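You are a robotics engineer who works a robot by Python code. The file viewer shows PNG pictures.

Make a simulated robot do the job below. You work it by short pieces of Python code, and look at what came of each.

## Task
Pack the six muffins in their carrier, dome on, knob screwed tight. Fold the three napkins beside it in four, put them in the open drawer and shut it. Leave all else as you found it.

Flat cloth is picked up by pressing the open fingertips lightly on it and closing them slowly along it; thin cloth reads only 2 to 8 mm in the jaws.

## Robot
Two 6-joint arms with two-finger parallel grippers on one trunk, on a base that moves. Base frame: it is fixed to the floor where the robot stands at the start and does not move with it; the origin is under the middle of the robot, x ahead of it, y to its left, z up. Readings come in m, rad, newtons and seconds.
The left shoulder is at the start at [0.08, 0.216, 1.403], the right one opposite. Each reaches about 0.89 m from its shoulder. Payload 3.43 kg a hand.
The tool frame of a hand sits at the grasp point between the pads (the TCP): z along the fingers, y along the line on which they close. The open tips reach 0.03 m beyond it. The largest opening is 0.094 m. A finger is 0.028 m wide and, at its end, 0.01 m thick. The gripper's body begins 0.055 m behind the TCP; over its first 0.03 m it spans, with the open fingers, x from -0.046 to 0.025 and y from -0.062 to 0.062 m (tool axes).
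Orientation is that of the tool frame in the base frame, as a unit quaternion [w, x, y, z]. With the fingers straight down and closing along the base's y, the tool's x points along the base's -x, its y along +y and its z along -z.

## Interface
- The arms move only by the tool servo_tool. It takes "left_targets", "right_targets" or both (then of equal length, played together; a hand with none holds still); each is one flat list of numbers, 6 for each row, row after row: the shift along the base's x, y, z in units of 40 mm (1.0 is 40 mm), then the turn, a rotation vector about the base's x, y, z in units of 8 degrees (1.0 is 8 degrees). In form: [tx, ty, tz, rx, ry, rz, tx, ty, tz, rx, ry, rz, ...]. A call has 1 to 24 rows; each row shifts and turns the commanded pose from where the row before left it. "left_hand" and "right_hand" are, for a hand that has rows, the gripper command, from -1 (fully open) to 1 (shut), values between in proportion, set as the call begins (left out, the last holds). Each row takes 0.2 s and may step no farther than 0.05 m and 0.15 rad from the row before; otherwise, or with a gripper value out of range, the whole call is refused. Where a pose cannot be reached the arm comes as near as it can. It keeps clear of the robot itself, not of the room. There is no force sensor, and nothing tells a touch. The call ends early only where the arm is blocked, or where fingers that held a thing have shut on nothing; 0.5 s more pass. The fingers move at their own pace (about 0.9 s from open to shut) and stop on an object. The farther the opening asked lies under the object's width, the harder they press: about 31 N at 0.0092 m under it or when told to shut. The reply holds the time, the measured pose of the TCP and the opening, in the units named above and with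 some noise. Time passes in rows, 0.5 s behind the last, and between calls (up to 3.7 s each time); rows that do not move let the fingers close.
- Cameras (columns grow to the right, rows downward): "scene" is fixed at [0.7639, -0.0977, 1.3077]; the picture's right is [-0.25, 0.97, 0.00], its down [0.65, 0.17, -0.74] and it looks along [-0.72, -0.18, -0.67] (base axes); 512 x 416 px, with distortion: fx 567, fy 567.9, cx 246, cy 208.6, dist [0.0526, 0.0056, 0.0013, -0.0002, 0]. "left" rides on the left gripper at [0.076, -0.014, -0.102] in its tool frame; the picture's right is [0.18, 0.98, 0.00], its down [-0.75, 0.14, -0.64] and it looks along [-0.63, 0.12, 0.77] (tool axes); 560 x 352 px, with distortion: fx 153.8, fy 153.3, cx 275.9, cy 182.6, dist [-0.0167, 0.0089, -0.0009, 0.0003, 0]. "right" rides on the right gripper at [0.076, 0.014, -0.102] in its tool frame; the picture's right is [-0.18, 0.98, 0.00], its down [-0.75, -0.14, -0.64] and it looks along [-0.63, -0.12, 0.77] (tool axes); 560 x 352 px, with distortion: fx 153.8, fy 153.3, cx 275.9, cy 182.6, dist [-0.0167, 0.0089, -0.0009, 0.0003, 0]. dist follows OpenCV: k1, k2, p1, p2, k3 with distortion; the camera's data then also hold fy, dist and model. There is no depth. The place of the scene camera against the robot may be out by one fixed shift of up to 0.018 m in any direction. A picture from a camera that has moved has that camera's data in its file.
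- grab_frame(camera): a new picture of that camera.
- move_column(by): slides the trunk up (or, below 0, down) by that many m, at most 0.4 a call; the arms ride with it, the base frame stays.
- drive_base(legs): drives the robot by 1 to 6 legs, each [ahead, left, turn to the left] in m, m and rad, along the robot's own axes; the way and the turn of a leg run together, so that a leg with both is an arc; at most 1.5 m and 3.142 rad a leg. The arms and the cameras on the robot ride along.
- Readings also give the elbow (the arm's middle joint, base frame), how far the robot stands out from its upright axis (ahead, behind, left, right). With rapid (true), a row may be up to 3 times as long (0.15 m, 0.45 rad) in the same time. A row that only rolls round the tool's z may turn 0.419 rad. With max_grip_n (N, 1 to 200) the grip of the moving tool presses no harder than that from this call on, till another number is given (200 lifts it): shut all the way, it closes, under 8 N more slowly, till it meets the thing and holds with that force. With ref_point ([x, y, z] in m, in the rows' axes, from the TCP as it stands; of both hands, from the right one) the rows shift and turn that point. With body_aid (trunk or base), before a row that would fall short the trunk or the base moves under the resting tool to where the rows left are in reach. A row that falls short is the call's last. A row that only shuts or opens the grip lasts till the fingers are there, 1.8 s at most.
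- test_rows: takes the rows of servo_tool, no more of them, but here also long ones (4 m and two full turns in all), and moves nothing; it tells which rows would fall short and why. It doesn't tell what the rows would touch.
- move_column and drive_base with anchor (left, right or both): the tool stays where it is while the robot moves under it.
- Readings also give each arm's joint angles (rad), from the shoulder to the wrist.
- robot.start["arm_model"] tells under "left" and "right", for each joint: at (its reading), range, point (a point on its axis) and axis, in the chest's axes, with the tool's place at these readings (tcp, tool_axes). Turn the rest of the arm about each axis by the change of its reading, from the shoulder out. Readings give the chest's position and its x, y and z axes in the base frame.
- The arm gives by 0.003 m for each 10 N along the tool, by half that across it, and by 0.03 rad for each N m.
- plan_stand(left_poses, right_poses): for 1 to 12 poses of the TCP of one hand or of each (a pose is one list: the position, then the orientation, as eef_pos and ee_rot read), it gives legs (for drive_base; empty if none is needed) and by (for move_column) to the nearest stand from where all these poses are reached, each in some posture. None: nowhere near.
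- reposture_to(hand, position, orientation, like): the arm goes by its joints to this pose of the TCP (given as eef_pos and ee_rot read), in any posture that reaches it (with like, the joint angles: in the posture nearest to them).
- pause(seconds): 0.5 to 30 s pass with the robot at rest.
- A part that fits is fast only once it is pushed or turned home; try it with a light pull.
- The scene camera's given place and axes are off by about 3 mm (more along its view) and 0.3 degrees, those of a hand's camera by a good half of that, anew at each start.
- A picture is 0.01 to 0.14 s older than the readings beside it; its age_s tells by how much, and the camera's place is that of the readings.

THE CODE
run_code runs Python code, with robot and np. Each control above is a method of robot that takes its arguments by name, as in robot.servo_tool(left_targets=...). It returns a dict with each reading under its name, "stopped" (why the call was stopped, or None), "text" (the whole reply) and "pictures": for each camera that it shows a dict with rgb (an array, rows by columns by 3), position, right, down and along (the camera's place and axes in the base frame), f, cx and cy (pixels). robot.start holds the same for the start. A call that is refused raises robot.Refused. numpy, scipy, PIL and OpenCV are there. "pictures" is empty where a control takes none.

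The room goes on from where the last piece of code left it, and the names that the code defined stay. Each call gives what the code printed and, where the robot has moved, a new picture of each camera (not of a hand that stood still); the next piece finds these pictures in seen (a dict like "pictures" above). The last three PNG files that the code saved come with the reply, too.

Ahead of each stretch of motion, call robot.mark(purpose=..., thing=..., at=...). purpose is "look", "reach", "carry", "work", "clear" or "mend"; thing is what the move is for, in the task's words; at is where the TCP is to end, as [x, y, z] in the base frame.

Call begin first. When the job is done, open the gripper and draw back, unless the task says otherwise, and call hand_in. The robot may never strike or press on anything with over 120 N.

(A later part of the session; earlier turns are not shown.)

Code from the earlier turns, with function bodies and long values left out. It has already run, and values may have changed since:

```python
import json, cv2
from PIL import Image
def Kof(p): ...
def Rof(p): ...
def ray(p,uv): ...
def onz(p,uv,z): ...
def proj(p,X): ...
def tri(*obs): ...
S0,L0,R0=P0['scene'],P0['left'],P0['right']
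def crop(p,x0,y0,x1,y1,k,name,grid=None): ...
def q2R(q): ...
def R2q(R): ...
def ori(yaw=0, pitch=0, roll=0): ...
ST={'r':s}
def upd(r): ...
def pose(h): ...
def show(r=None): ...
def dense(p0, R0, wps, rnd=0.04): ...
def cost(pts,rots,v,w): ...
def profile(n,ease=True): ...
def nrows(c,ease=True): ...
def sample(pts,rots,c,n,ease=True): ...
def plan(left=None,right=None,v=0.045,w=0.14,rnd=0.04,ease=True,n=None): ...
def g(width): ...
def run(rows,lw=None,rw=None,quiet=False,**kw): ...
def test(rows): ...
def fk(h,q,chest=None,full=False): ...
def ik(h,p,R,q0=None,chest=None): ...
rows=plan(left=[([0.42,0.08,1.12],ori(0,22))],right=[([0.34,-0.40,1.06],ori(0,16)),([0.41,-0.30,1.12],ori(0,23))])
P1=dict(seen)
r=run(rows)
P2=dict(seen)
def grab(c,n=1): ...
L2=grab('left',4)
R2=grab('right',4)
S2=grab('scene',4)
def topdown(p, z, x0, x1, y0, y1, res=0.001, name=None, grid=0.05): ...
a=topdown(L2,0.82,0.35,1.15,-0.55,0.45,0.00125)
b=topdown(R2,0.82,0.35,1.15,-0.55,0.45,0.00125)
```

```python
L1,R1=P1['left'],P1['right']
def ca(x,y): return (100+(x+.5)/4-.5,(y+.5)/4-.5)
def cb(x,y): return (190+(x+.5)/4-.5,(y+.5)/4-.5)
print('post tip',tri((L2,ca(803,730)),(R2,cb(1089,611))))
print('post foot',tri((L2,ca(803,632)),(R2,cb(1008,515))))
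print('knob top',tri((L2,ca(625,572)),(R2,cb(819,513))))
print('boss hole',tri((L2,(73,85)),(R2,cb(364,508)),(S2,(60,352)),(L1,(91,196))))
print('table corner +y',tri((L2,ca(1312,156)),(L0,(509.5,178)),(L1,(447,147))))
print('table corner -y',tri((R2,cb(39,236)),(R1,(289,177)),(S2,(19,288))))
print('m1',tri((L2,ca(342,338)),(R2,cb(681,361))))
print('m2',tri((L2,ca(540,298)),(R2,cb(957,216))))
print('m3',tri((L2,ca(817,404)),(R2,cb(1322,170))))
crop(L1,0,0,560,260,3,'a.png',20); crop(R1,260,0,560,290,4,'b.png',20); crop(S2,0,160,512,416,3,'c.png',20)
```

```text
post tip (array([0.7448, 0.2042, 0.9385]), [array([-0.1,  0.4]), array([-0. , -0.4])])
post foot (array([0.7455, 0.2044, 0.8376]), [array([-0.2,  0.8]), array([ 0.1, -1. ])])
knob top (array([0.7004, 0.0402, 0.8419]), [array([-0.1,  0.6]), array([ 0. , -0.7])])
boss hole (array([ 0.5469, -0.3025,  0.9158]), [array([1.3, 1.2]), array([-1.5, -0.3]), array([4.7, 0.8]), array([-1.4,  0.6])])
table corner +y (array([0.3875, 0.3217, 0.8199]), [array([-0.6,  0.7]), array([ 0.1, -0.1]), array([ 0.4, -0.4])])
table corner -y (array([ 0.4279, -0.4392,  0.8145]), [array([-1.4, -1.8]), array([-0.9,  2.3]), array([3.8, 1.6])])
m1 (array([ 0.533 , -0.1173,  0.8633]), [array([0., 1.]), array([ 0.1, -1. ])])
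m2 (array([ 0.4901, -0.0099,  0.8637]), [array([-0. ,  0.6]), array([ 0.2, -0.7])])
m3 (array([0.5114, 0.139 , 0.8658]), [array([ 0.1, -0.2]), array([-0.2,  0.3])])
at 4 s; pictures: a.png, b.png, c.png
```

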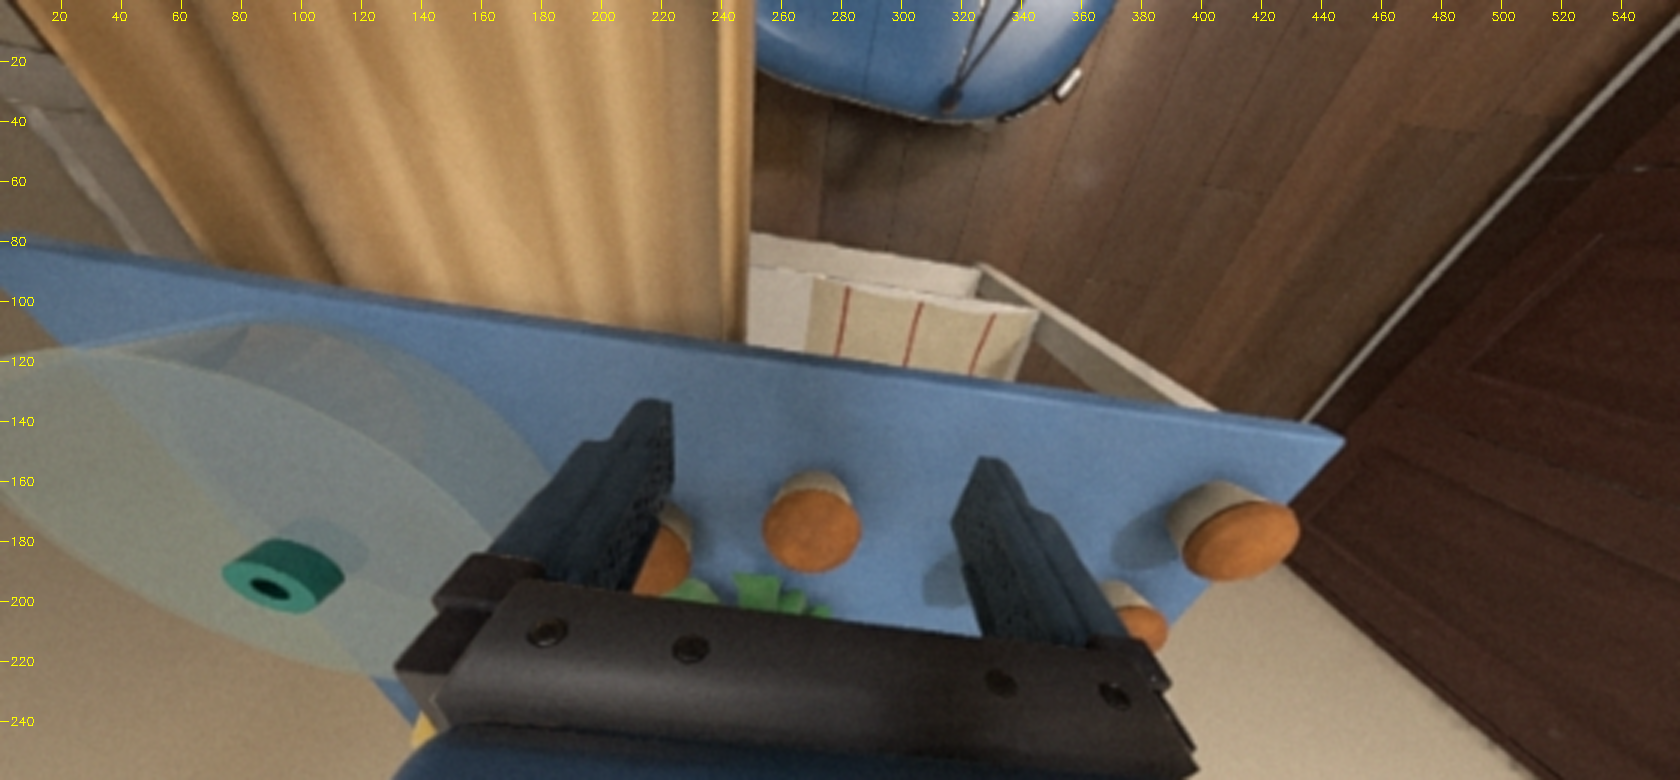

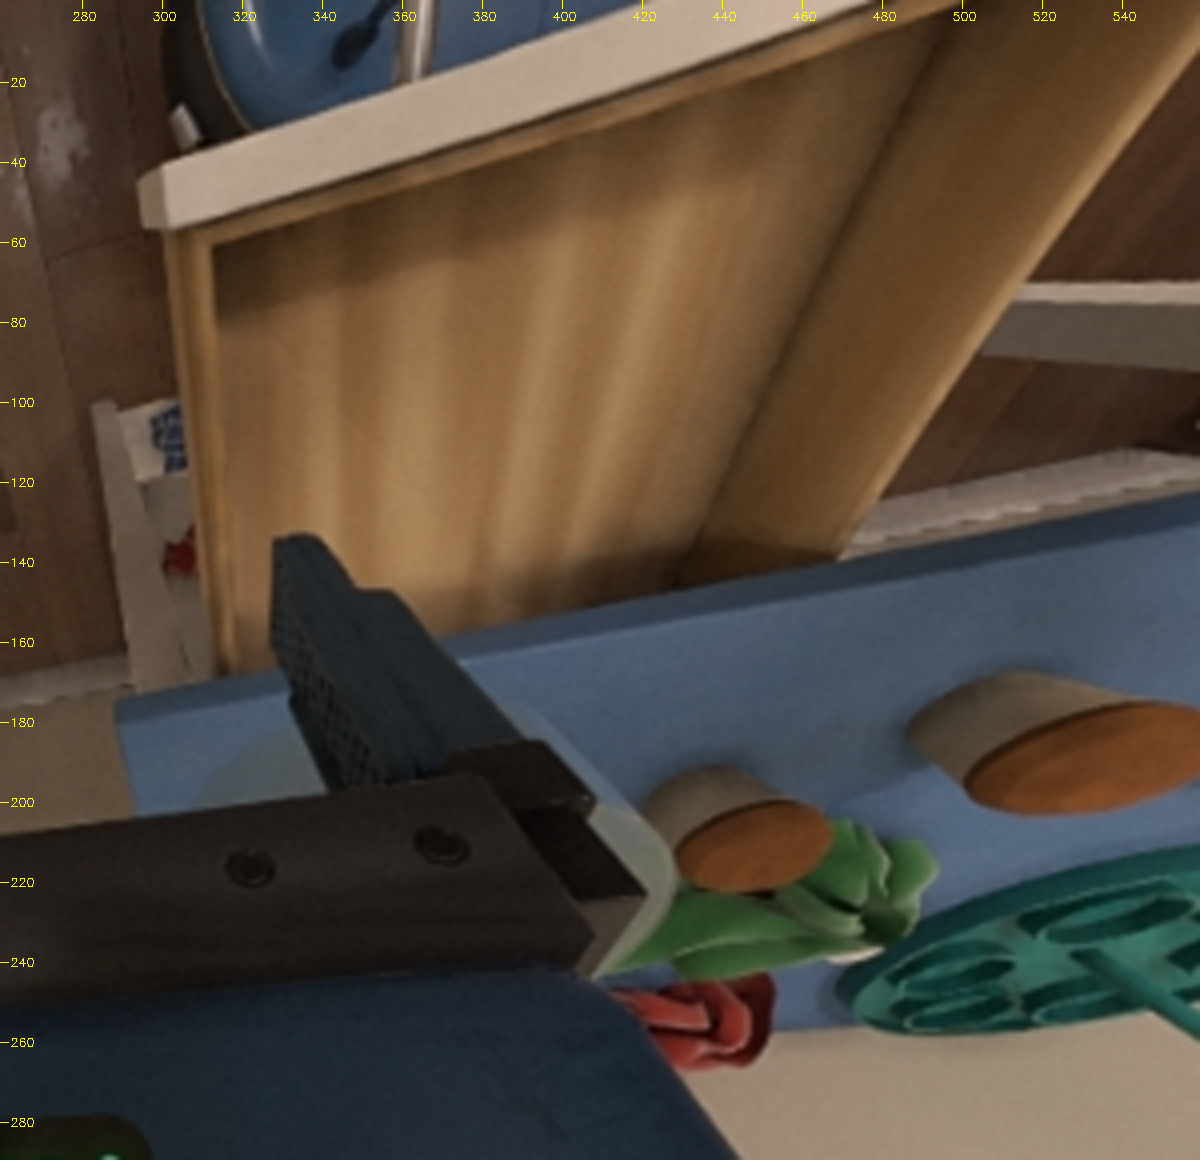

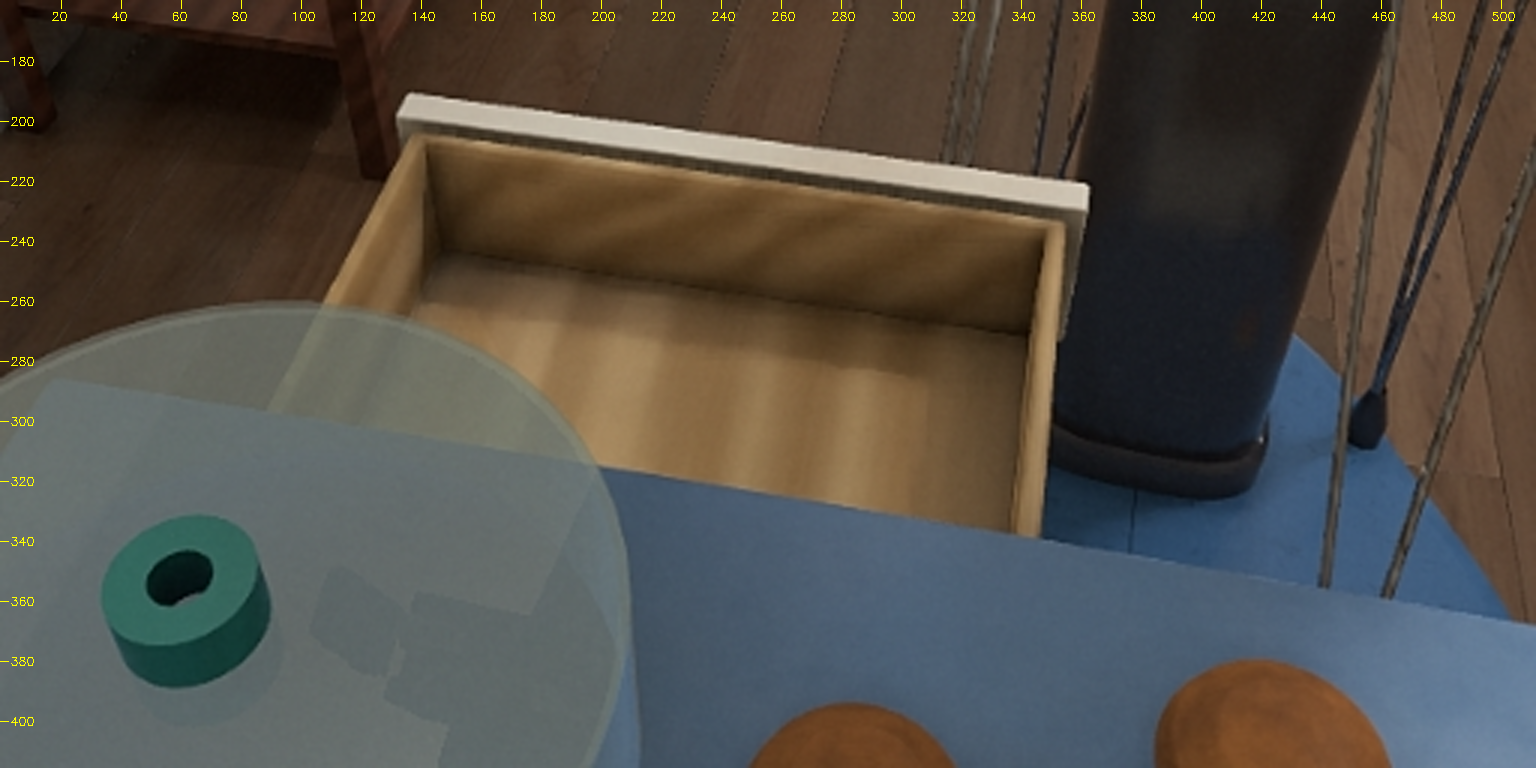

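```python
for z in (0.2,0.3,0.4): print(z,'col foot',onz(S2,[(352,316),(385,324),(415,324),(422,310)],z).round(3).tolist(),'base front',onz(L1,[(253,24),(290,38),(320,41),(350,31),(370,5)],z).round(3).tolist())
print('drawer',onz(S2,[(136,192),(362,222),(361,230),(133,199)],0.79).round(3).tolist())
print('drawer inner corner top',tri((S2,(142,210)),(R1,(312.5,61)),(R0,(331.5,64))))
print('drawer floor',[onz(S2,[(146,244),(341,271)],z).round(3).tolist() for z in(0.68,0.7,0.72)])
print('leg',onz(L1,(327,88),0),onz(R1,(285,100),0))
poses=[[0.82,0.2,0.88]+R2q(ori()),[0.745,0.204,1.04]+R2q(ori()),[0.78,-0.16,0.86]+R2q(ori()),[0.547,-0.30,0.91]+R2q(ori()),[0.45,0.27,0.86]+R2q(ori())]
print(robot.plan_stand(left_poses=poses)['text'])
```

```text
0.2 col foot [[-0.111, -0.059, 0.2], [-0.108, 0.019, 0.2], [-0.126, 0.087, 0.2], [-0.172, 0.102, 0.2]] base front [[0.235, -0.143, 0.2], [0.247, 0.015, 0.2], [0.233, 0.144, 0.2], [0.181, 0.256, 0.2], [0.103, 0.296, 0.2]]
0.3 col foot [[-0.032, -0.063, 0.3], [-0.029, 0.008, 0.3], [-0.045, 0.07, 0.3], [-0.087, 0.084, 0.3]] base front [[0.244, -0.131, 0.3], [0.255, 0.01, 0.3], [0.242, 0.124, 0.3], [0.196, 0.223, 0.3], [0.127, 0.259, 0.3]]
0.4 col foot [[0.047, -0.066, 0.4], [0.05, -0.002, 0.4], [0.035, 0.053, 0.4], [-0.003, 0.066, 0.4]] base front [[0.252, -0.119, 0.4], [0.262, 0.004, 0.4], [0.251, 0.104, 0.4], [0.211, 0.191, 0.4], [0.15, 0.222, 0.4]]
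drawer [[0.216, -0.397, 0.79], [0.199, -0.084, 0.79], [0.214, -0.084, 0.79], [0.231, -0.395, 0.79]]
drawer inner corner top (array([ 0.2377, -0.3771,  0.7812]), [array([ 2.2, -0.8]), array([-0.8,  0.5]), array([-1.6,  2. ])])
drawer floor [[[0.21, -0.398, 0.68], [0.191, -0.101, 0.68]], [[0.228, -0.389, 0.7], [0.209, -0.1, 0.7]], [[0.246, -0.379, 0.72], [0.227, -0.1, 0.72]]]
leg [0.4088 0.304  0.    ] [ 0.4524 -0.4136  0.    ]
legs: None
by: None
at 4 s; pictures: scene
```

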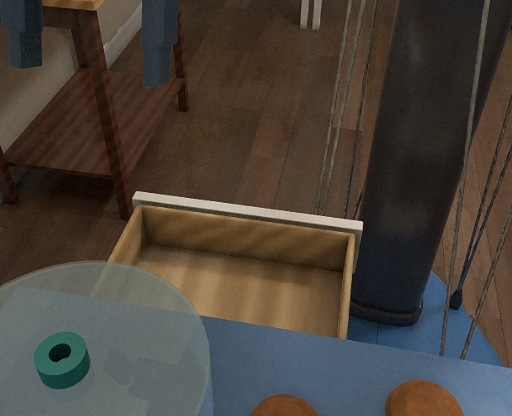

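```python
def hsv(p): return cv2.cvtColor(p['rgb'] if isinstance(p,dict) else p,cv2.COLOR_RGB2HSV).astype(int)
def contours(p,fn,k=4,amin=60):
    im=cv2.resize(p['rgb'],None,fx=k,fy=k,interpolation=cv2.INTER_CUBIC)
    m=fn(im).astype(np.uint8); m=cv2.morphologyEx(m,cv2.MORPH_OPEN,np.ones((3,3),np.uint8))
    cs,_=cv2.findContours(m,cv2.RETR_EXTERNAL,cv2.CHAIN_APPROX_NONE)
    return [(c[:,0,:]+.5)/k-.5 for c in cs if cv2.contourArea(c)>amin*k*k]
def orange(im):
    h=hsv(im); return (h[...,0]>=7)&(h[...,0]<=17)&(h[...,1]>140)&(h[...,2]>70)
def circ(P):
    A=np.c_[2*P[:,0],2*P[:,1],np.ones(len(P))]; b=(P[:,:2]**2).sum(1); x=np.linalg.lstsq(A,b,rcond=None)[0]
    r=np.sqrt(x[2]+x[0]**2+x[1]**2); return x[0],x[1],r,np.std(np.linalg.norm(P[:,:2]-x[:2],axis=1))
for nm,p in(('L2',L2),('R2',R2),('L1',L1),('L0',L0),('R1',R1)):
    for c in contours(p,orange):
        f=circ(onz(p,c,0.863))
        if 0.02<f[2]<0.045 and f[0]>0.42: print(nm,c.mean(0).round(),np.round(f,4))
a=topdown(L2,0.835,0.60,0.90,0.05,0.36,0.0004,grid=0.02);b=topdown(R2,0.835,0.60,0.90,0.05,0.36,0.0004,grid=0.02)
Image.fromarray(np.hstack([a,b])).save('c.png')
```

```text
L2 [341. 122.] [0.5487 0.2461 0.03   0.0013]
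L2 [304. 100.] [0.5148 0.1391 0.0294 0.0008]
L2 [185.  85.] [ 0.5343 -0.1172  0.0311  0.0014]
L2 [378.  82.] [0.4495 0.266  0.0311 0.0018]
L2 [234.  74.] [ 0.492  -0.0102  0.0298  0.0008]
R2 [360.  90.] [ 0.5391 -0.1166  0.0316  0.0015]
R2 [550.  60.] [0.5586 0.2473 0.0267 0.0079]
R2 [429.  54.] [ 0.4952 -0.0089  0.0317  0.0011]
R2 [521.  43.] [0.5183 0.1452 0.0343 0.0025]
L1 [381. 208.] [0.537  0.253  0.0226 0.0075]
L1 [221. 188.] [ 0.5385 -0.1087  0.0243  0.0077]
L1 [415. 180.] [0.4498 0.2662 0.0341 0.0031]
L1 [270. 176.] [ 0.4919 -0.0116  0.0301  0.0011]
L0 [406. 253.] [0.5496 0.2549 0.0378 0.0118]
L0 [464. 223.] [0.4514 0.2702 0.0407 0.0059]
R1 [449. 212.] [ 0.5425 -0.111   0.037   0.0041]
R1 [534. 190.] [ 0.4952 -0.0036  0.0378  0.0053]
at 4 s; pictures: c.png
```

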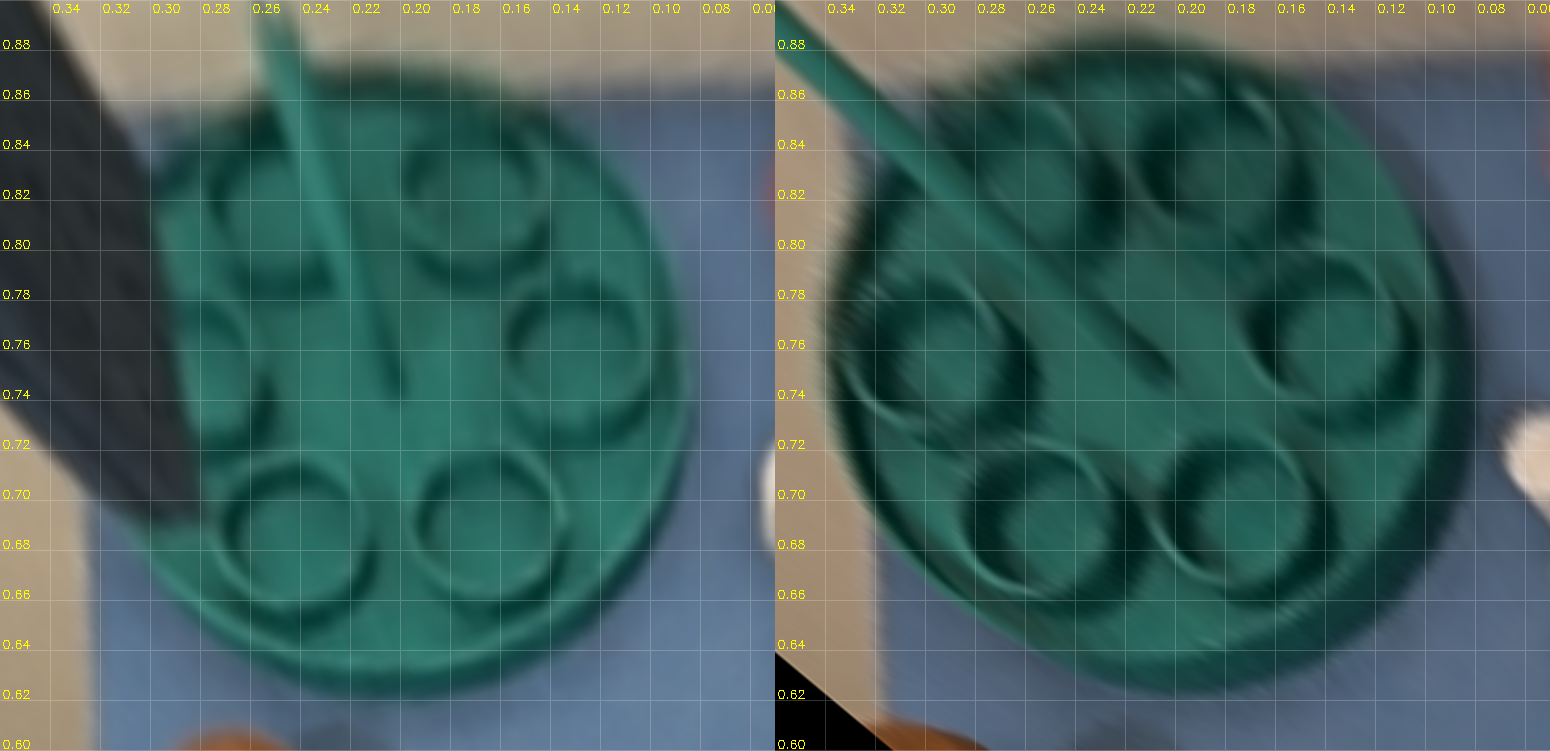

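```python
robot.mark(purpose='reach',thing='muffins and their carrier',at=[0.545,0.04,1.12])
r=upd(robot.drive_base(legs=[[0.122,-0.04,0.0]])); print(r['text'])
L3=grab('left',4);R3=grab('right',4);S3=grab('scene',2)
crop(L3,100,0,440,200,4,'a.png',20); crop(R3,190,0,560,200,4,'b.png',20)
a=topdown(L3,0.82,0.45,1.1,-0.55,0.45,0.00125);b=topdown(R3,0.82,0.45,1.1,-0.55,0.45,0.00125)
Image.fromarray(np.hstack([a,b])).save('c.png')
```

```text
time_s: 9.6
left_eef_pos: [0.5443, 0.0375, 1.121]
left_ee_rot: [0.191, 0.004, 0.982, -0.002]
left_width: 0.0939
left_joint angles: [-0.475, -0.03, 0.0, 2.285, -0.18, -1.904, 0.382]
left_elbow: [0.229, 0.163, 1.139]
right_eef_pos: [0.5323, -0.3426, 1.1211]
right_ee_rot: [0.202, 0.003, 0.979, 0.0]
right_width: 0.0939
right_joint angles: [0.328, -0.122, 0.0, 2.374, 0.133, -1.862, -0.264]
right_elbow: [0.197, -0.253, 1.138]
trunk travel left (down, up): [-0.834, 0.006]
robot x, y, heading: [0.1237, -0.0407, -0.006]
stands out: [0.44, 0.39, 0.35, 0.36]
chest position: [0.124, -0.0406, 1.5024]
chest axes: [[1.0, -0.0048, 0.0007], [0.0048, 1.0, 0.0005], [-0.0007, -0.0005, 1.0]]
at 10 s; pictures: scene, right, left, a.png, b.png, c.png
```

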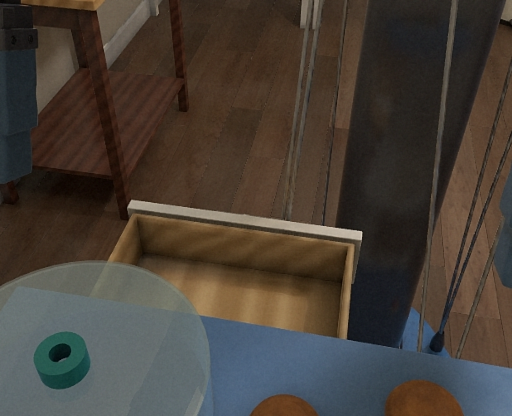

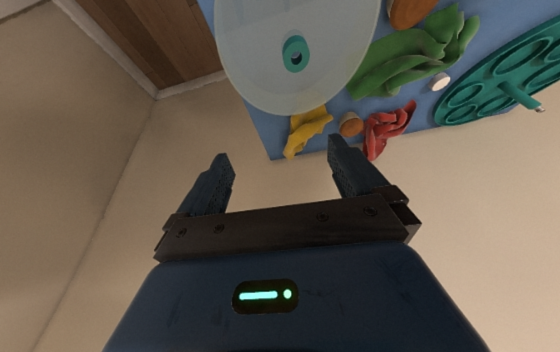

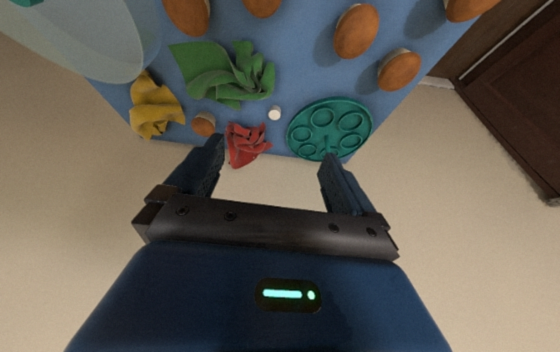

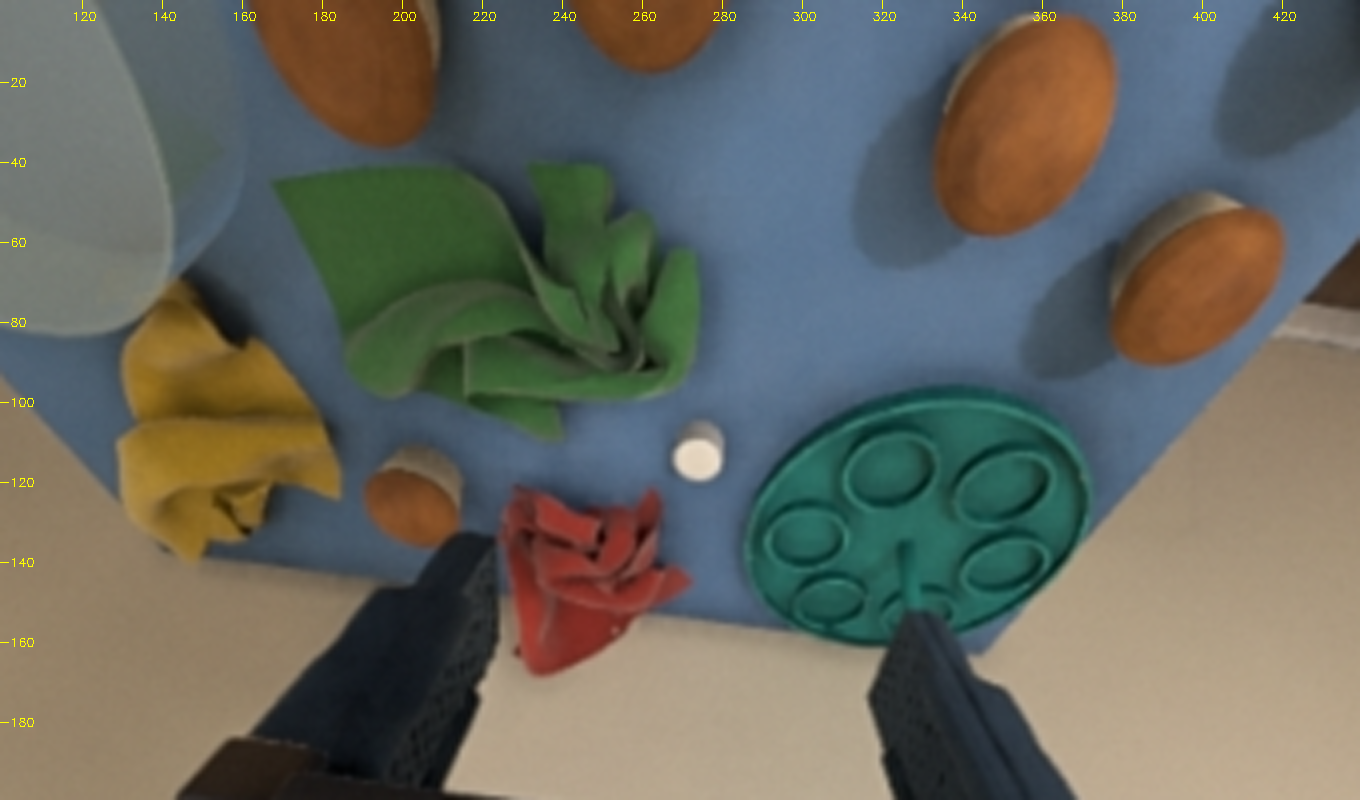

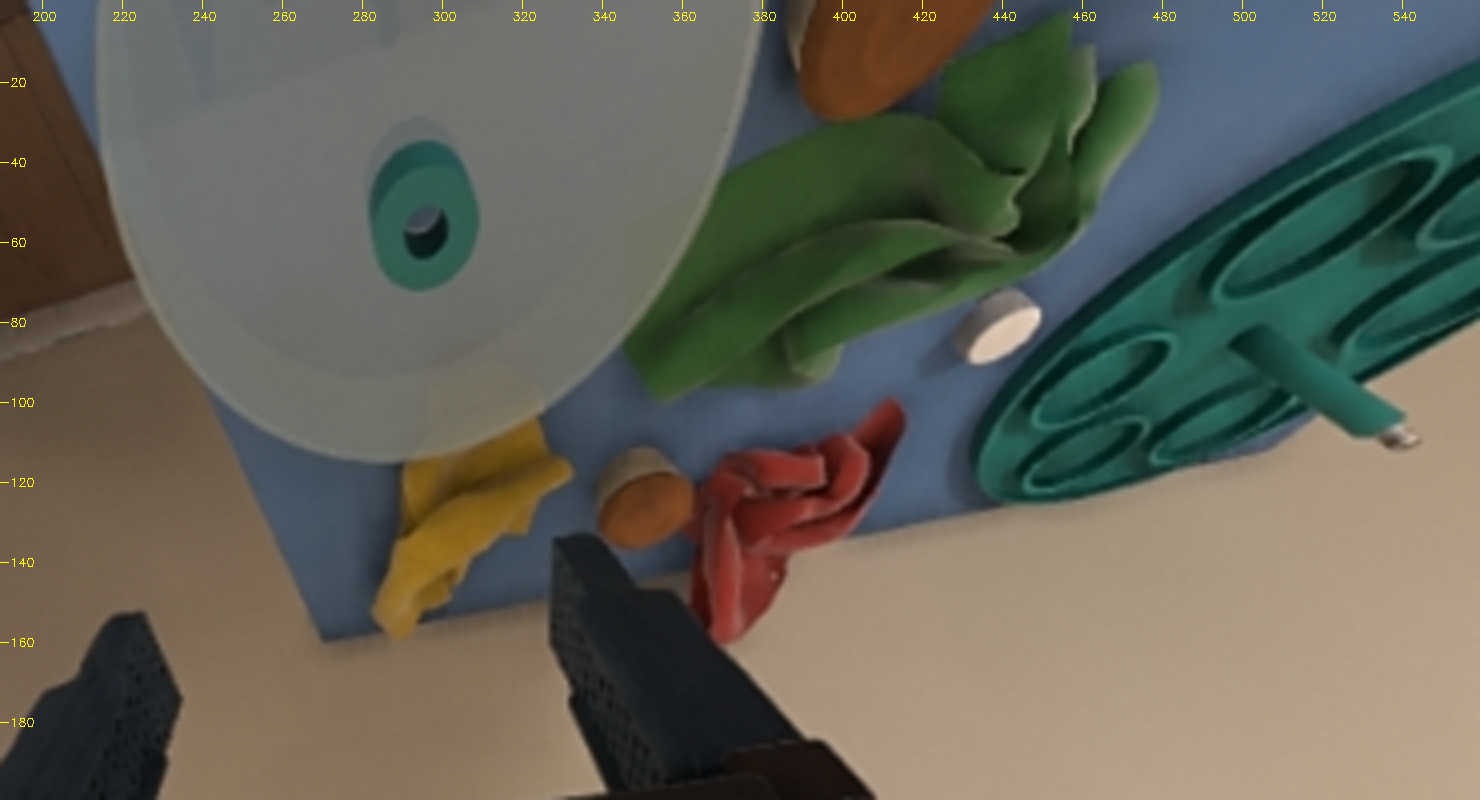

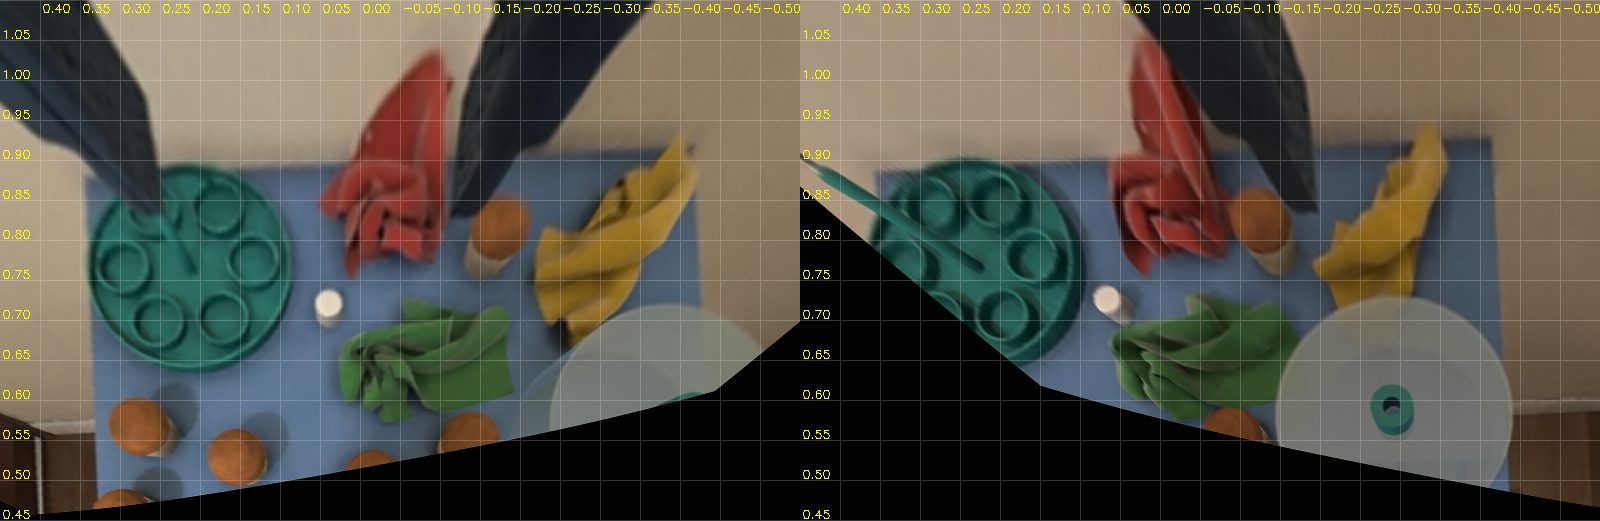

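```python
print(r['stopped'])
print('drawer now',onz(S3,[(131,201),(362,232)],0.79).round(3).tolist())
def bearing(p,uv):
    d=np.atleast_2d(ray(p,uv)); return np.degrees(np.arctan2(-d[:,1],-d[:,0])).round(2), np.degrees(np.arcsin(d[:,2])).round(1)
print(bearing(S2,[(398,0),(366,160),(352,300)]),bearing(S2,[(508,0),(464,160),(424,305)]))
print(bearing(S3,[(362,0),(350,110),(337,225)]),bearing(S3,[(502,0),(452,170),(405,345)]))
def bright(p,gam=0.6): return (255*(p['rgb']/255.)**gam).astype(np.uint8)
Image.fromarray(cv2.resize(np.hstack([bright(S2)[:,200:],bright(S3)[:,200:]]),None,fx=2.4,fy=2.4,interpolation=cv2.INTER_CUBIC)).save('a.png')
```

```text
None
drawer now [[0.235, -0.396, 0.79], [0.218, -0.082, 0.79]]
(array([-0.73, -0.47, -2.05]), array([-21.5, -36.4, -50.2])) (array([-10.44, -11.21, -12.07]), array([-20.5, -34.6, -48.7]))
(array([2.72, 2.31, 1.83]), array([-21.8, -31.8, -43.2])) (array([ -9.95, -10.31, -11.26]), array([-20.5, -35.7, -52.8]))
at 10 s; pictures: a.png
```

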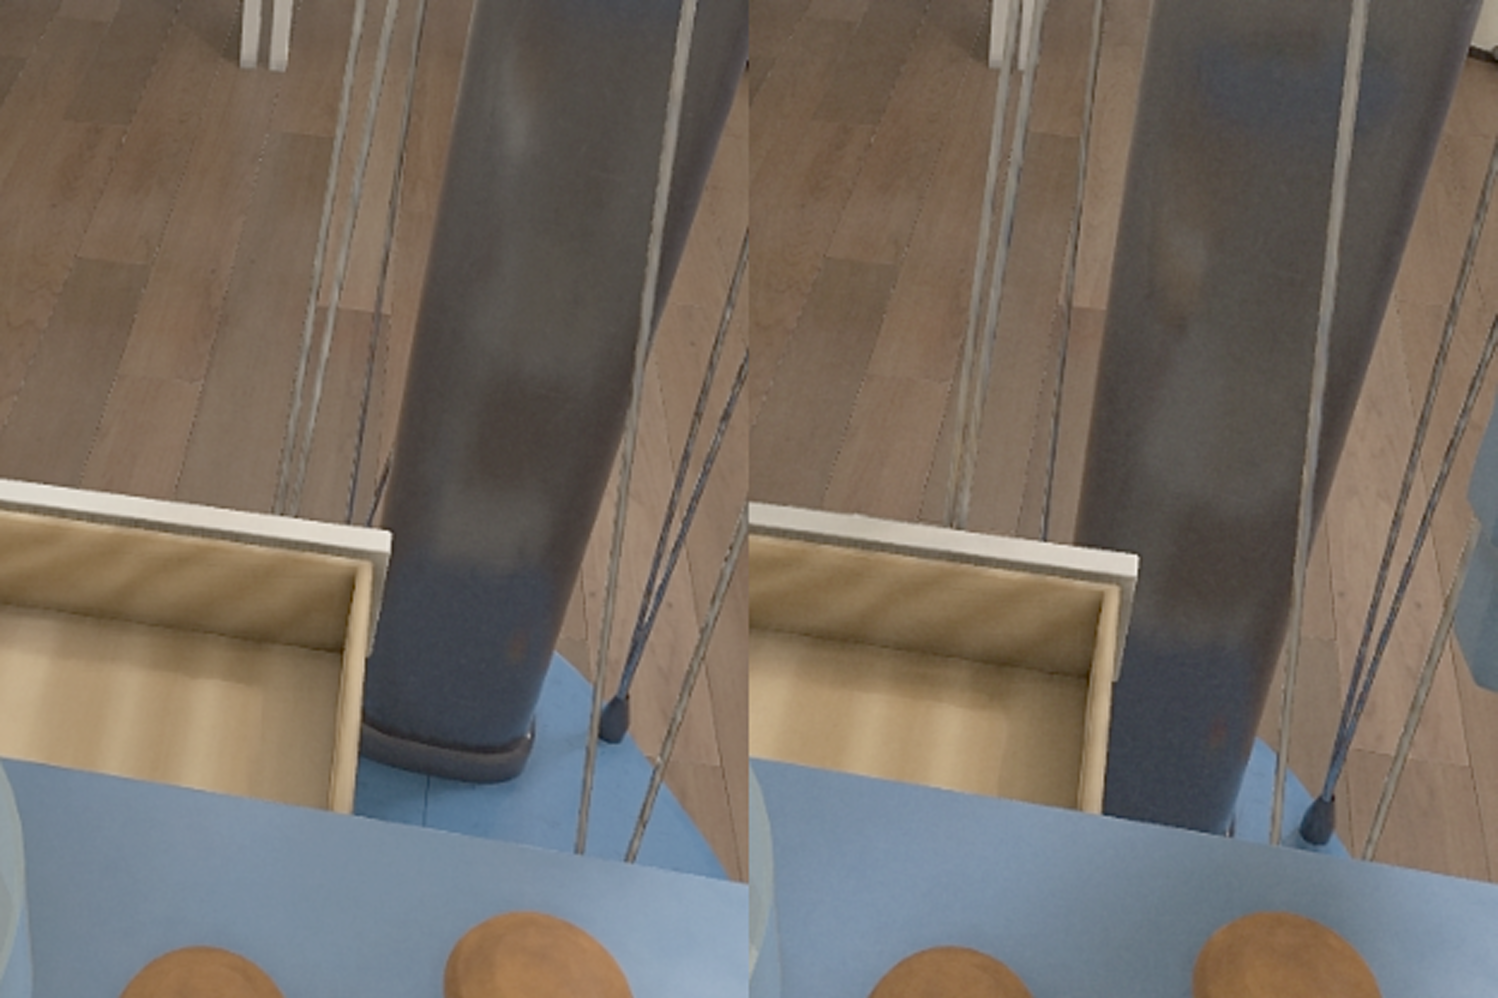

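```python
robot.mark(purpose='mend',thing='open drawer (stand clear of it)',at=[0.532,0.04,1.12])
r=upd(robot.drive_base(legs=[[-0.012,0,0.0]])); print(r['robot x, y, heading'],r['chest position'])
L4=grab('left',4);R4=grab('right',4)
def overlay(p,polys,box,k,name,col=(255,0,255),gam=1.0):
    x0,y0,x1,y1=box
    c=cv2.resize(bright(p,gam)[y0:y1,x0:x1],None,fx=k,fy=k,interpolation=cv2.INTER_CUBIC)
    for P in polys:
        uv=(np.atleast_2d(proj(p,P))-[x0,y0]+.5)*k-.5
        for u in uv:
            if np.all(np.abs(u)<5000): cv2.circle(c,(int(round(u[0])),int(round(u[1]))),1,col,-1)
    if name: Image.fromarray(c).save(name)
    return c
def ring(c,r,z,n=36):
    a=np.linspace(0,2*np.pi,n,endpoint=False); return np.c_[c[0]+r*np.cos(a),c[1]+r*np.sin(a),np.full(n,z)]
def samp(im,uv): return cv2.remap(im,uv[:,0].astype(np.float32)[None],uv[:,1].astype(np.float32)[None],cv2.INTER_CUBIC,borderMode=cv2.BORDER_REPLICATE)[0]
from scipy.optimize import minimize
def wells(x): return [np.array([x[0]+x[2]*np.cos(x[3]+k*np.pi/3),x[1]+x[2]*np.sin(x[3]+k*np.pi/3)]) for k in range(6)]
def trayfit(ps,x0,fixz=None):
    G=[cv2.GaussianBlur(p['rgb'][...,1].astype(np.float32),(0,0),0.5) for p in ps]
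    def f(x):
        z=x[5] if fixz is None else fixz; t=0
        for p,gi in zip(ps,G):
            o=[]
            for dr in(0,-0.003,0.003):
                uv=proj(p,np.vstack([ring(w,x[4]+dr,z,48) for w in wells(x)])); o.append(samp(gi,uv))
            t-=np.clip(2*o[0]-o[1]-o[2],-30,60).mean()
        return t
    sc=np.array([.002,.002,.002,.03,.001,.002])
    r=minimize(lambda u:f(x0+u*sc),np.zeros(6),method='Nelder-Mead',options=dict(initial_simplex=np.vstack([np.zeros(6),np.eye(6)]),maxiter=800,xatol=.01,fatol=1e-3))
    return x0+r.x*sc,r.fun
x0=np.array([0.752,0.205,0.077,np.radians(34),0.029,0.835])
for ps in([L2],[L3],[L4],[R2],[R3]): print(trayfit(ps,x0,0.835))
xt,_=trayfit([L2,L3,L4,R2,R3],x0); print(xt)
overlay(L4,[ring(w,xt[4],xt[5],16) for w in wells(xt)],(260,80,400,180),8,'a.png')
overlay(R4,[ring(w,xt[4],xt[5],16) for w in wells(xt)],(410,0,560,140),7,'b.png')
```

```text
[0.1135, -0.0414, -0.001] [0.1117, -0.0398, 1.5025]
(array([0.7595, 0.2088, 0.0784, 0.5675, 0.0297, 0.8302]), np.float64(-7.322759628295898))
(array([0.7486, 0.2065, 0.0768, 0.7164, 0.0296, 0.8317]), np.float64(-4.202689170837402))
(array([0.7512, 0.2062, 0.0813, 0.6974, 0.0263, 0.8327]), np.float64(-2.408764362335205))
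(array([0.7508, 0.2004, 0.0766, 0.5761, 0.0283, 0.8409]), np.float64(-3.827639579772949))
(array([0.75  , 0.1988, 0.0768, 0.5863, 0.0292, 0.8452]), np.float64(-4.82676887512207))
[0.7511 0.2037 0.0732 0.7383 0.0295 0.8303]
at 11 s; pictures: scene, right, left, a.png, b.png
```

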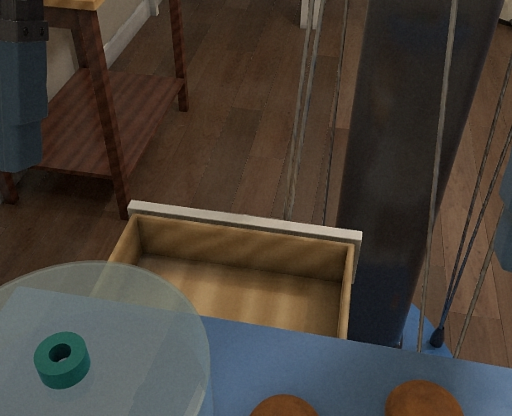

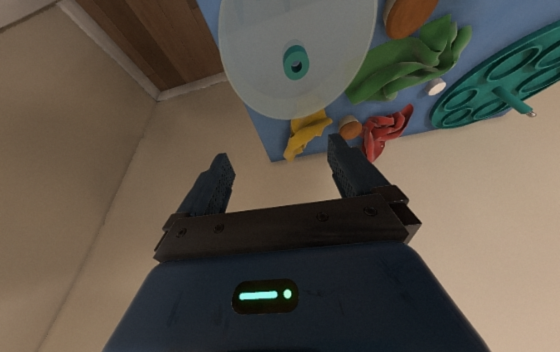

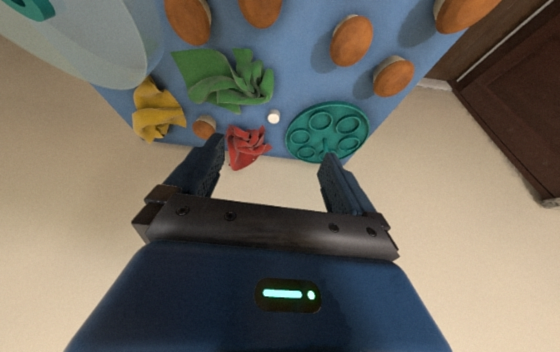

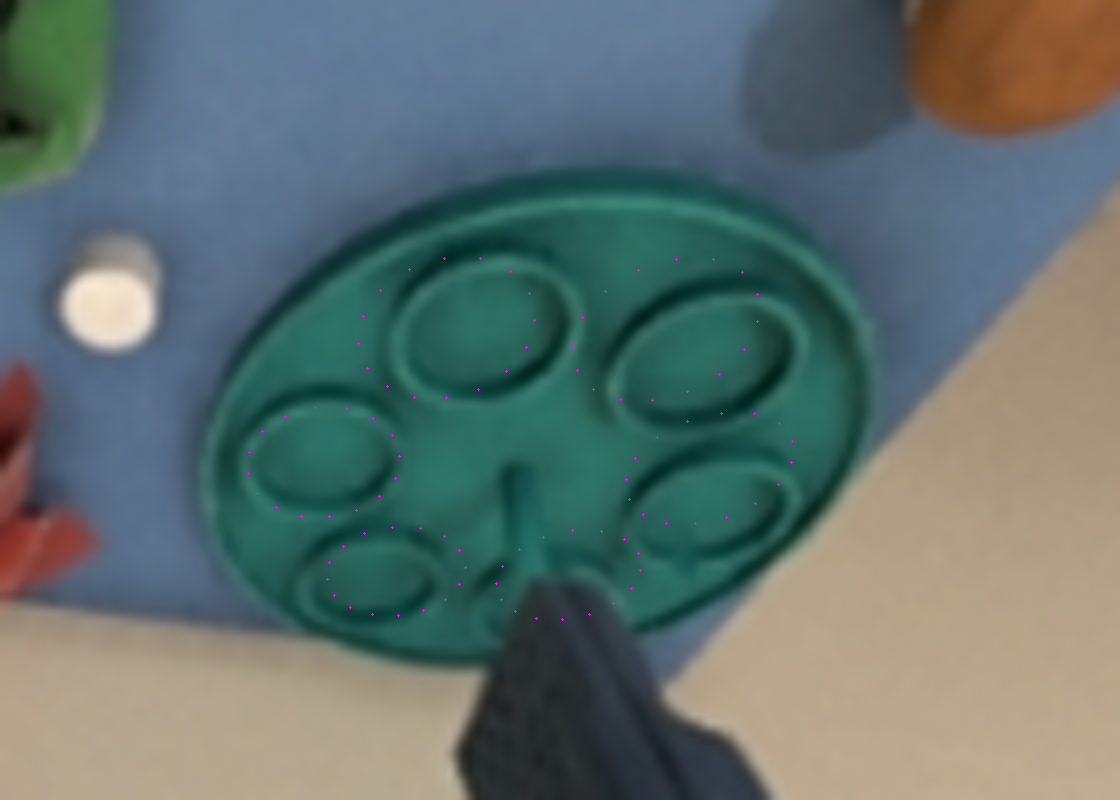

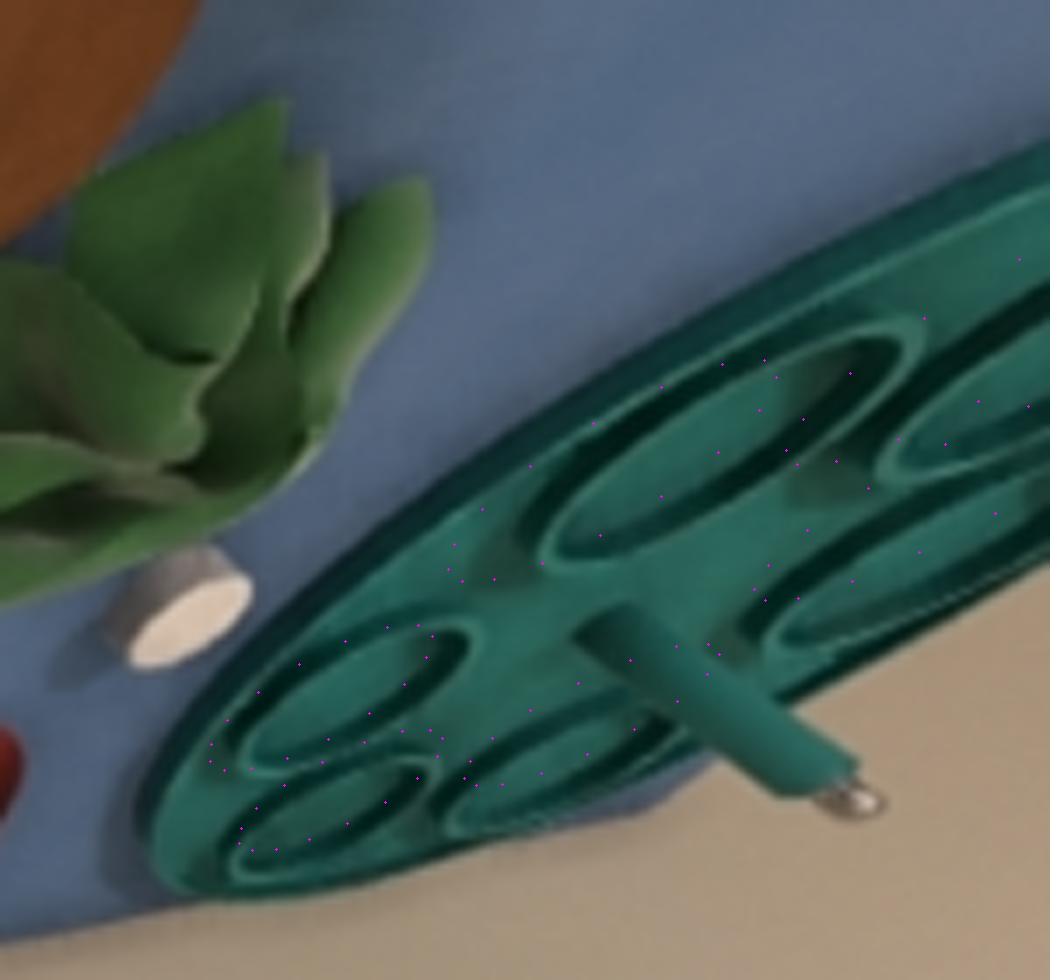

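```python
def cc(o,k): return lambda x,y:(o[0]+(x+.5)/k-.5,o[1]+(y+.5)/k-.5)
a=cc((260,80),8);b=cc((410,0),7)
for n,u,v in(('W2',(485,330),(732,447)),('W3',(322,457),(362,698)),('W4',(372,578),(335,818)),('knob',(109,309),(191,620))):
    print(n,tri((L4,a(*u)),(R4,b(*v))))
print(onz(L4,[a(485,330),a(707,360),a(322,457),a(372,578),a(712,512)],0.839))
print('tip',tri((L2,ca(803,730)),(R2,cb(1089,611)),(R4,b(862,802))))
x0=np.array([0.747,0.205,0.077,np.radians(33),0.029,0.839])
def trayfit(ps,x0,fixz=None):
    G=[cv2.GaussianBlur(p['rgb'][...,1].astype(np.float32),(0,0),0.5) for p in ps]
    def f(x):
        z=x[5] if fixz is None else fixz; t=0
        for p,gi in zip(ps,G):
            o=[]
            for dr in(0,-0.003,0.003):
                uv=proj(p,np.vstack([ring(w,x[4]+dr,z,48) for w in wells(x)])); o.append(samp(gi,uv))
            t-=np.clip(2*o[0]-o[1]-o[2],-30,60).mean()
        return t
    sc=np.array([.002,.002,.001,.015,.0005,.001]); best=None
    for dx in(-1,0,1):
        u0=np.array([dx,0,0,0,0,0.])
        r=minimize(lambda u:f(x0+u*sc),u0,method='Nelder-Mead',options=dict(initial_simplex=u0+np.vstack([np.zeros(6),np.eye(6)]),maxiter=500,xatol=.02,fatol=1e-2))
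        if best is None or r.fun<best.fun: best=r
    return x0+best.x*sc,best.fun
for ps in([L2],[L3],[L4],[R2],[R3],[R4]): print(trayfit(ps,x0,0.839))
xt,_=trayfit([L2,L3,L4],x0); print(xt)
for nm,p in(('L3',L3),('L4',L4),('R3',R3),('R4',R4)):
    for c in contours(p,orange):
        f=circ(onz(p,c,0.863))
        if 0.02<f[2]<0.045 and f[0]>0.42: print(nm,c.mean(0).round(),np.round(f,4))
```

```text
W2 (array([0.6811, 0.1604, 0.8479]), [array([-0.1,  0.3]), array([ 0.3, -0.5])])
W3 (array([0.7498, 0.1262, 0.8468]), [array([-0.2,  0.7]), array([ 0.2, -0.9])])
W4 (array([0.8128, 0.1672, 0.8463]), [array([-0.2,  0.9]), array([ 0.2, -1.1])])
knob (array([0.7022, 0.0388, 0.8453]), [array([-0.1,  0.3]), array([ 0.1, -0.4])])
[[0.6867 0.1638 0.839 ]
 [0.6817 0.2407 0.839 ]
 [0.7546 0.1282 0.839 ]
 [0.8167 0.1694 0.839 ]
 [0.7471 0.2829 0.839 ]]
tip (array([0.7478, 0.2055, 0.9368]), [array([0. , 0.4]), array([-0.8, -0.3]), array([ 1.2, -0.4])])
(array([0.7544, 0.2073, 0.0778, 0.5681, 0.0293, 0.8407]), np.float64(-7.448670387268066))
(array([0.7553, 0.2073, 0.0776, 0.5712, 0.0292, 0.8387]), np.float64(-19.37497901916504))
(array([0.7551, 0.2074, 0.0776, 0.5713, 0.0292, 0.8375]), np.float64(-17.14513397216797))
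(array([0.7329, 0.2129, 0.0754, 0.5907, 0.0282, 0.8408]), np.float64(-2.6895458698272705))
(array([0.7399, 0.208 , 0.0788, 0.5584, 0.0294, 0.8395]), np.float64(-3.553501844406128))
(array([0.7412, 0.2208, 0.0766, 0.6546, 0.0263, 0.8373]), np.float64(-1.8789429664611816))
[0.7536 0.2066 0.0772 0.57   0.0291 0.8405]
L3 [203. 126.] [ 0.7696 -0.1506  0.0308  0.0017]
L3 [399.  71.] [0.5515 0.2463 0.0307 0.0008]
L3 [356.  31.] [0.5173 0.1387 0.0301 0.0003]
L3 [472.   7.] [0.4638 0.2697 0.0223 0.0082]
L3 [188.  14.] [ 0.5428 -0.1165  0.0268  0.0053]
L4 [203. 129.] [ 0.7684 -0.1517  0.0301  0.0032]
L4 [393.  78.] [0.5511 0.2464 0.0307 0.0008]
L4 [351.  41.] [0.5168 0.1388 0.03   0.0004]
L4 [466.  12.] [0.4599 0.2693 0.0265 0.0078]
L4 [260.  10.] [ 0.5045 -0.0087  0.0228  0.0062]
L4 [188.  19.] [ 0.5386 -0.1171  0.0293  0.003 ]
R3 [352. 127.] [ 0.7764 -0.1465  0.0331  0.0022]
R3 [411.  11.] [ 0.5492 -0.1196  0.0249  0.0065]
R4 [351. 130.] [ 0.7765 -0.1456  0.0324  0.0021]
R4 [409.  15.] [ 0.5444 -0.1185  0.0279  0.0048]
at 11 s; pictures: none, as the robot has not moved
```

```python
xt=np.array([0.753,0.2068,0.0773,0.571,0.0292,0.841]); W=wells(xt); print(np.array(W))
M={1:(0.537,-0.117),2:(0.494,-0.0105),3:(0.518,0.139),4:(0.552,0.246),5:(0.452,0.266),6:(0.772,-0.150)}
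def feas(h,p,R,cz,q0=None,cxy=None):
    c=ST['r']['chest position']; q,e=ik(h,np.array(p),R,q0=q0,chest=([c[0],c[1],cz] if cxy is None else [cxy[0],cxy[1],cz],0)); return e,q
qn=[0,0.3,0,1.2,0,-1.4,0]
for cz in(1.32,1.35,1.38,1.41):
  for pit in(12,18):
    out=[]
    for nm,p,y,pp in[('W0',W[0],-57,pit),('W5',W[5],63,pit),('W1',W[1],3,pit),('M6',M[6],-25,25),('M5',M[5],3,pit),('M2',M[2],20,pit),('M3',M[3],30,pit),('M4',M[4],-30,pit)]:
        out.append(nm+':'+'/'.join('%.0f'%(1000*feas('left',[p[0],p[1],z],ori(y,pp),cz,qn)[0]) for z in(0.87,0.945)))
    print(cz,pit,out)
```

```text
[[0.818  0.2486]
 [0.7493 0.284 ]
 [0.6843 0.2422]
 [0.688  0.165 ]
 [0.7567 0.1296]
 [0.8217 0.1714]]
1.32 12 ['W0:0/0', 'W5:0/0', 'W1:0/0', 'M6:0/0', 'M5:0/19', 'M2:0/35', 'M3:0/28', 'M4:0/28']
1.32 18 ['W0:0/0', 'W5:0/0', 'W1:0/0', 'M6:0/0', 'M5:0/0', 'M2:0/20', 'M3:0/9', 'M4:0/10']
1.35 12 ['W0:0/0', 'W5:0/0', 'W1:0/0', 'M6:0/0', 'M5:0/0', 'M2:0/14', 'M3:0/7', 'M4:0/7']
1.35 18 ['W0:0/0', 'W5:0/0', 'W1:0/0', 'M6:0/0', 'M5:0/0', 'M2:0/0', 'M3:0/0', 'M4:0/0']
1.38 12 ['W0:2/0', 'W5:2/0', 'W1:0/0', 'M6:0/0', 'M5:0/0', 'M2:0/0', 'M3:0/0', 'M4:0/0']
1.38 18 ['W0:0/0', 'W5:0/0', 'W1:0/0', 'M6:0/0', 'M5:0/0', 'M2:0/0', 'M3:0/0', 'M4:0/0']
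1.41 12 ['W0:15/0', 'W5:14/0', 'W1:0/0', 'M6:0/0', 'M5:0/0', 'M2:0/0', 'M3:0/0', 'M4:0/0']
1.41 18 ['W0:11/0', 'W5:11/0', 'W1:0/0', 'M6:0/0', 'M5:0/0', 'M2:0/0', 'M3:0/0', 'M4:0/0']
at 11 s; pictures: none, as the robot has not moved
```

```python
PIT=16
robot.mark(purpose='reach',thing='muffin',at=[0.552,0.246,0.87])
upd(robot.move_column(by=-0.137))
Rg=ori(-35,PIT); zt=Rg.apply([0,0,1])
pre=np.array([*M[4],0.87])-zt*0.075
rows=plan(left=[([0.53,0.2,0.975],ori(-22,18)),(pre,Rg)]); test(rows)
run(rows,lw=0.084)
L5=grab('left',3); R5=grab('right',3)
crop(L5,130,0,560,260,3,'a.png',20)
for c in contours(L5,orange): print(c.mean(0).round(),[np.round(circ(onz(L5,c,z)),4) for z in(0.855,0.863)])
```

```text
7 rows: every row is in reach
t 15.0 stopped None
  left [0.5345, 0.2578, 0.9414] ypr [-35.1  16.2  -0.1] w 0.084 q [0.379, -0.031, 0.0, 2.157, 0.253, -1.957, -0.871] elb [0.218, 0.185, 1.003]
  right [0.5217, -0.3417, 0.984] ypr [-0.4 23.3  0.1] w 0.0939 q [0.326, -0.122, 0.0, 2.374, 0.133, -1.861, -0.262] elb [0.185, -0.253, 1.002]
[112. 184.] [array([ 0.5397, -0.1415,  0.0409,  0.0059]), array([ 0.535 , -0.1197,  0.0389,  0.0056])]
[115. 156.] [array([ 0.4983, -0.0252,  0.04  ,  0.0047]), array([ 0.4957, -0.009 ,  0.0381,  0.0045])]
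[192. 133.] [array([0.5165, 0.1358, 0.0308, 0.0044]), array([0.5129, 0.1441, 0.0293, 0.0042])]
[  9. 120.] [array([ 0.4064, -0.0673,  0.0072,  0.0014]), array([ 0.4082, -0.0492,  0.0068,  0.0013])]
[281. 128.] [array([0.5558, 0.2498, 0.0324, 0.0011]), array([0.5503, 0.2525, 0.0308, 0.0011])]
[ 8. 78.] [array([0.393 , 0.0191, 0.0059, 0.001 ]), array([0.3955, 0.0331, 0.0057, 0.001 ])]
[ 6. 51.] [array([0.3869, 0.0586, 0.0043, 0.0018]), array([0.3897, 0.0706, 0.0041, 0.0017])]
[249.  24.] [array([0.4589, 0.2652, 0.027 , 0.0057]), array([0.4582, 0.2671, 0.0257, 0.0054])]
at 15 s; pictures: scene, right, left, a.png
```

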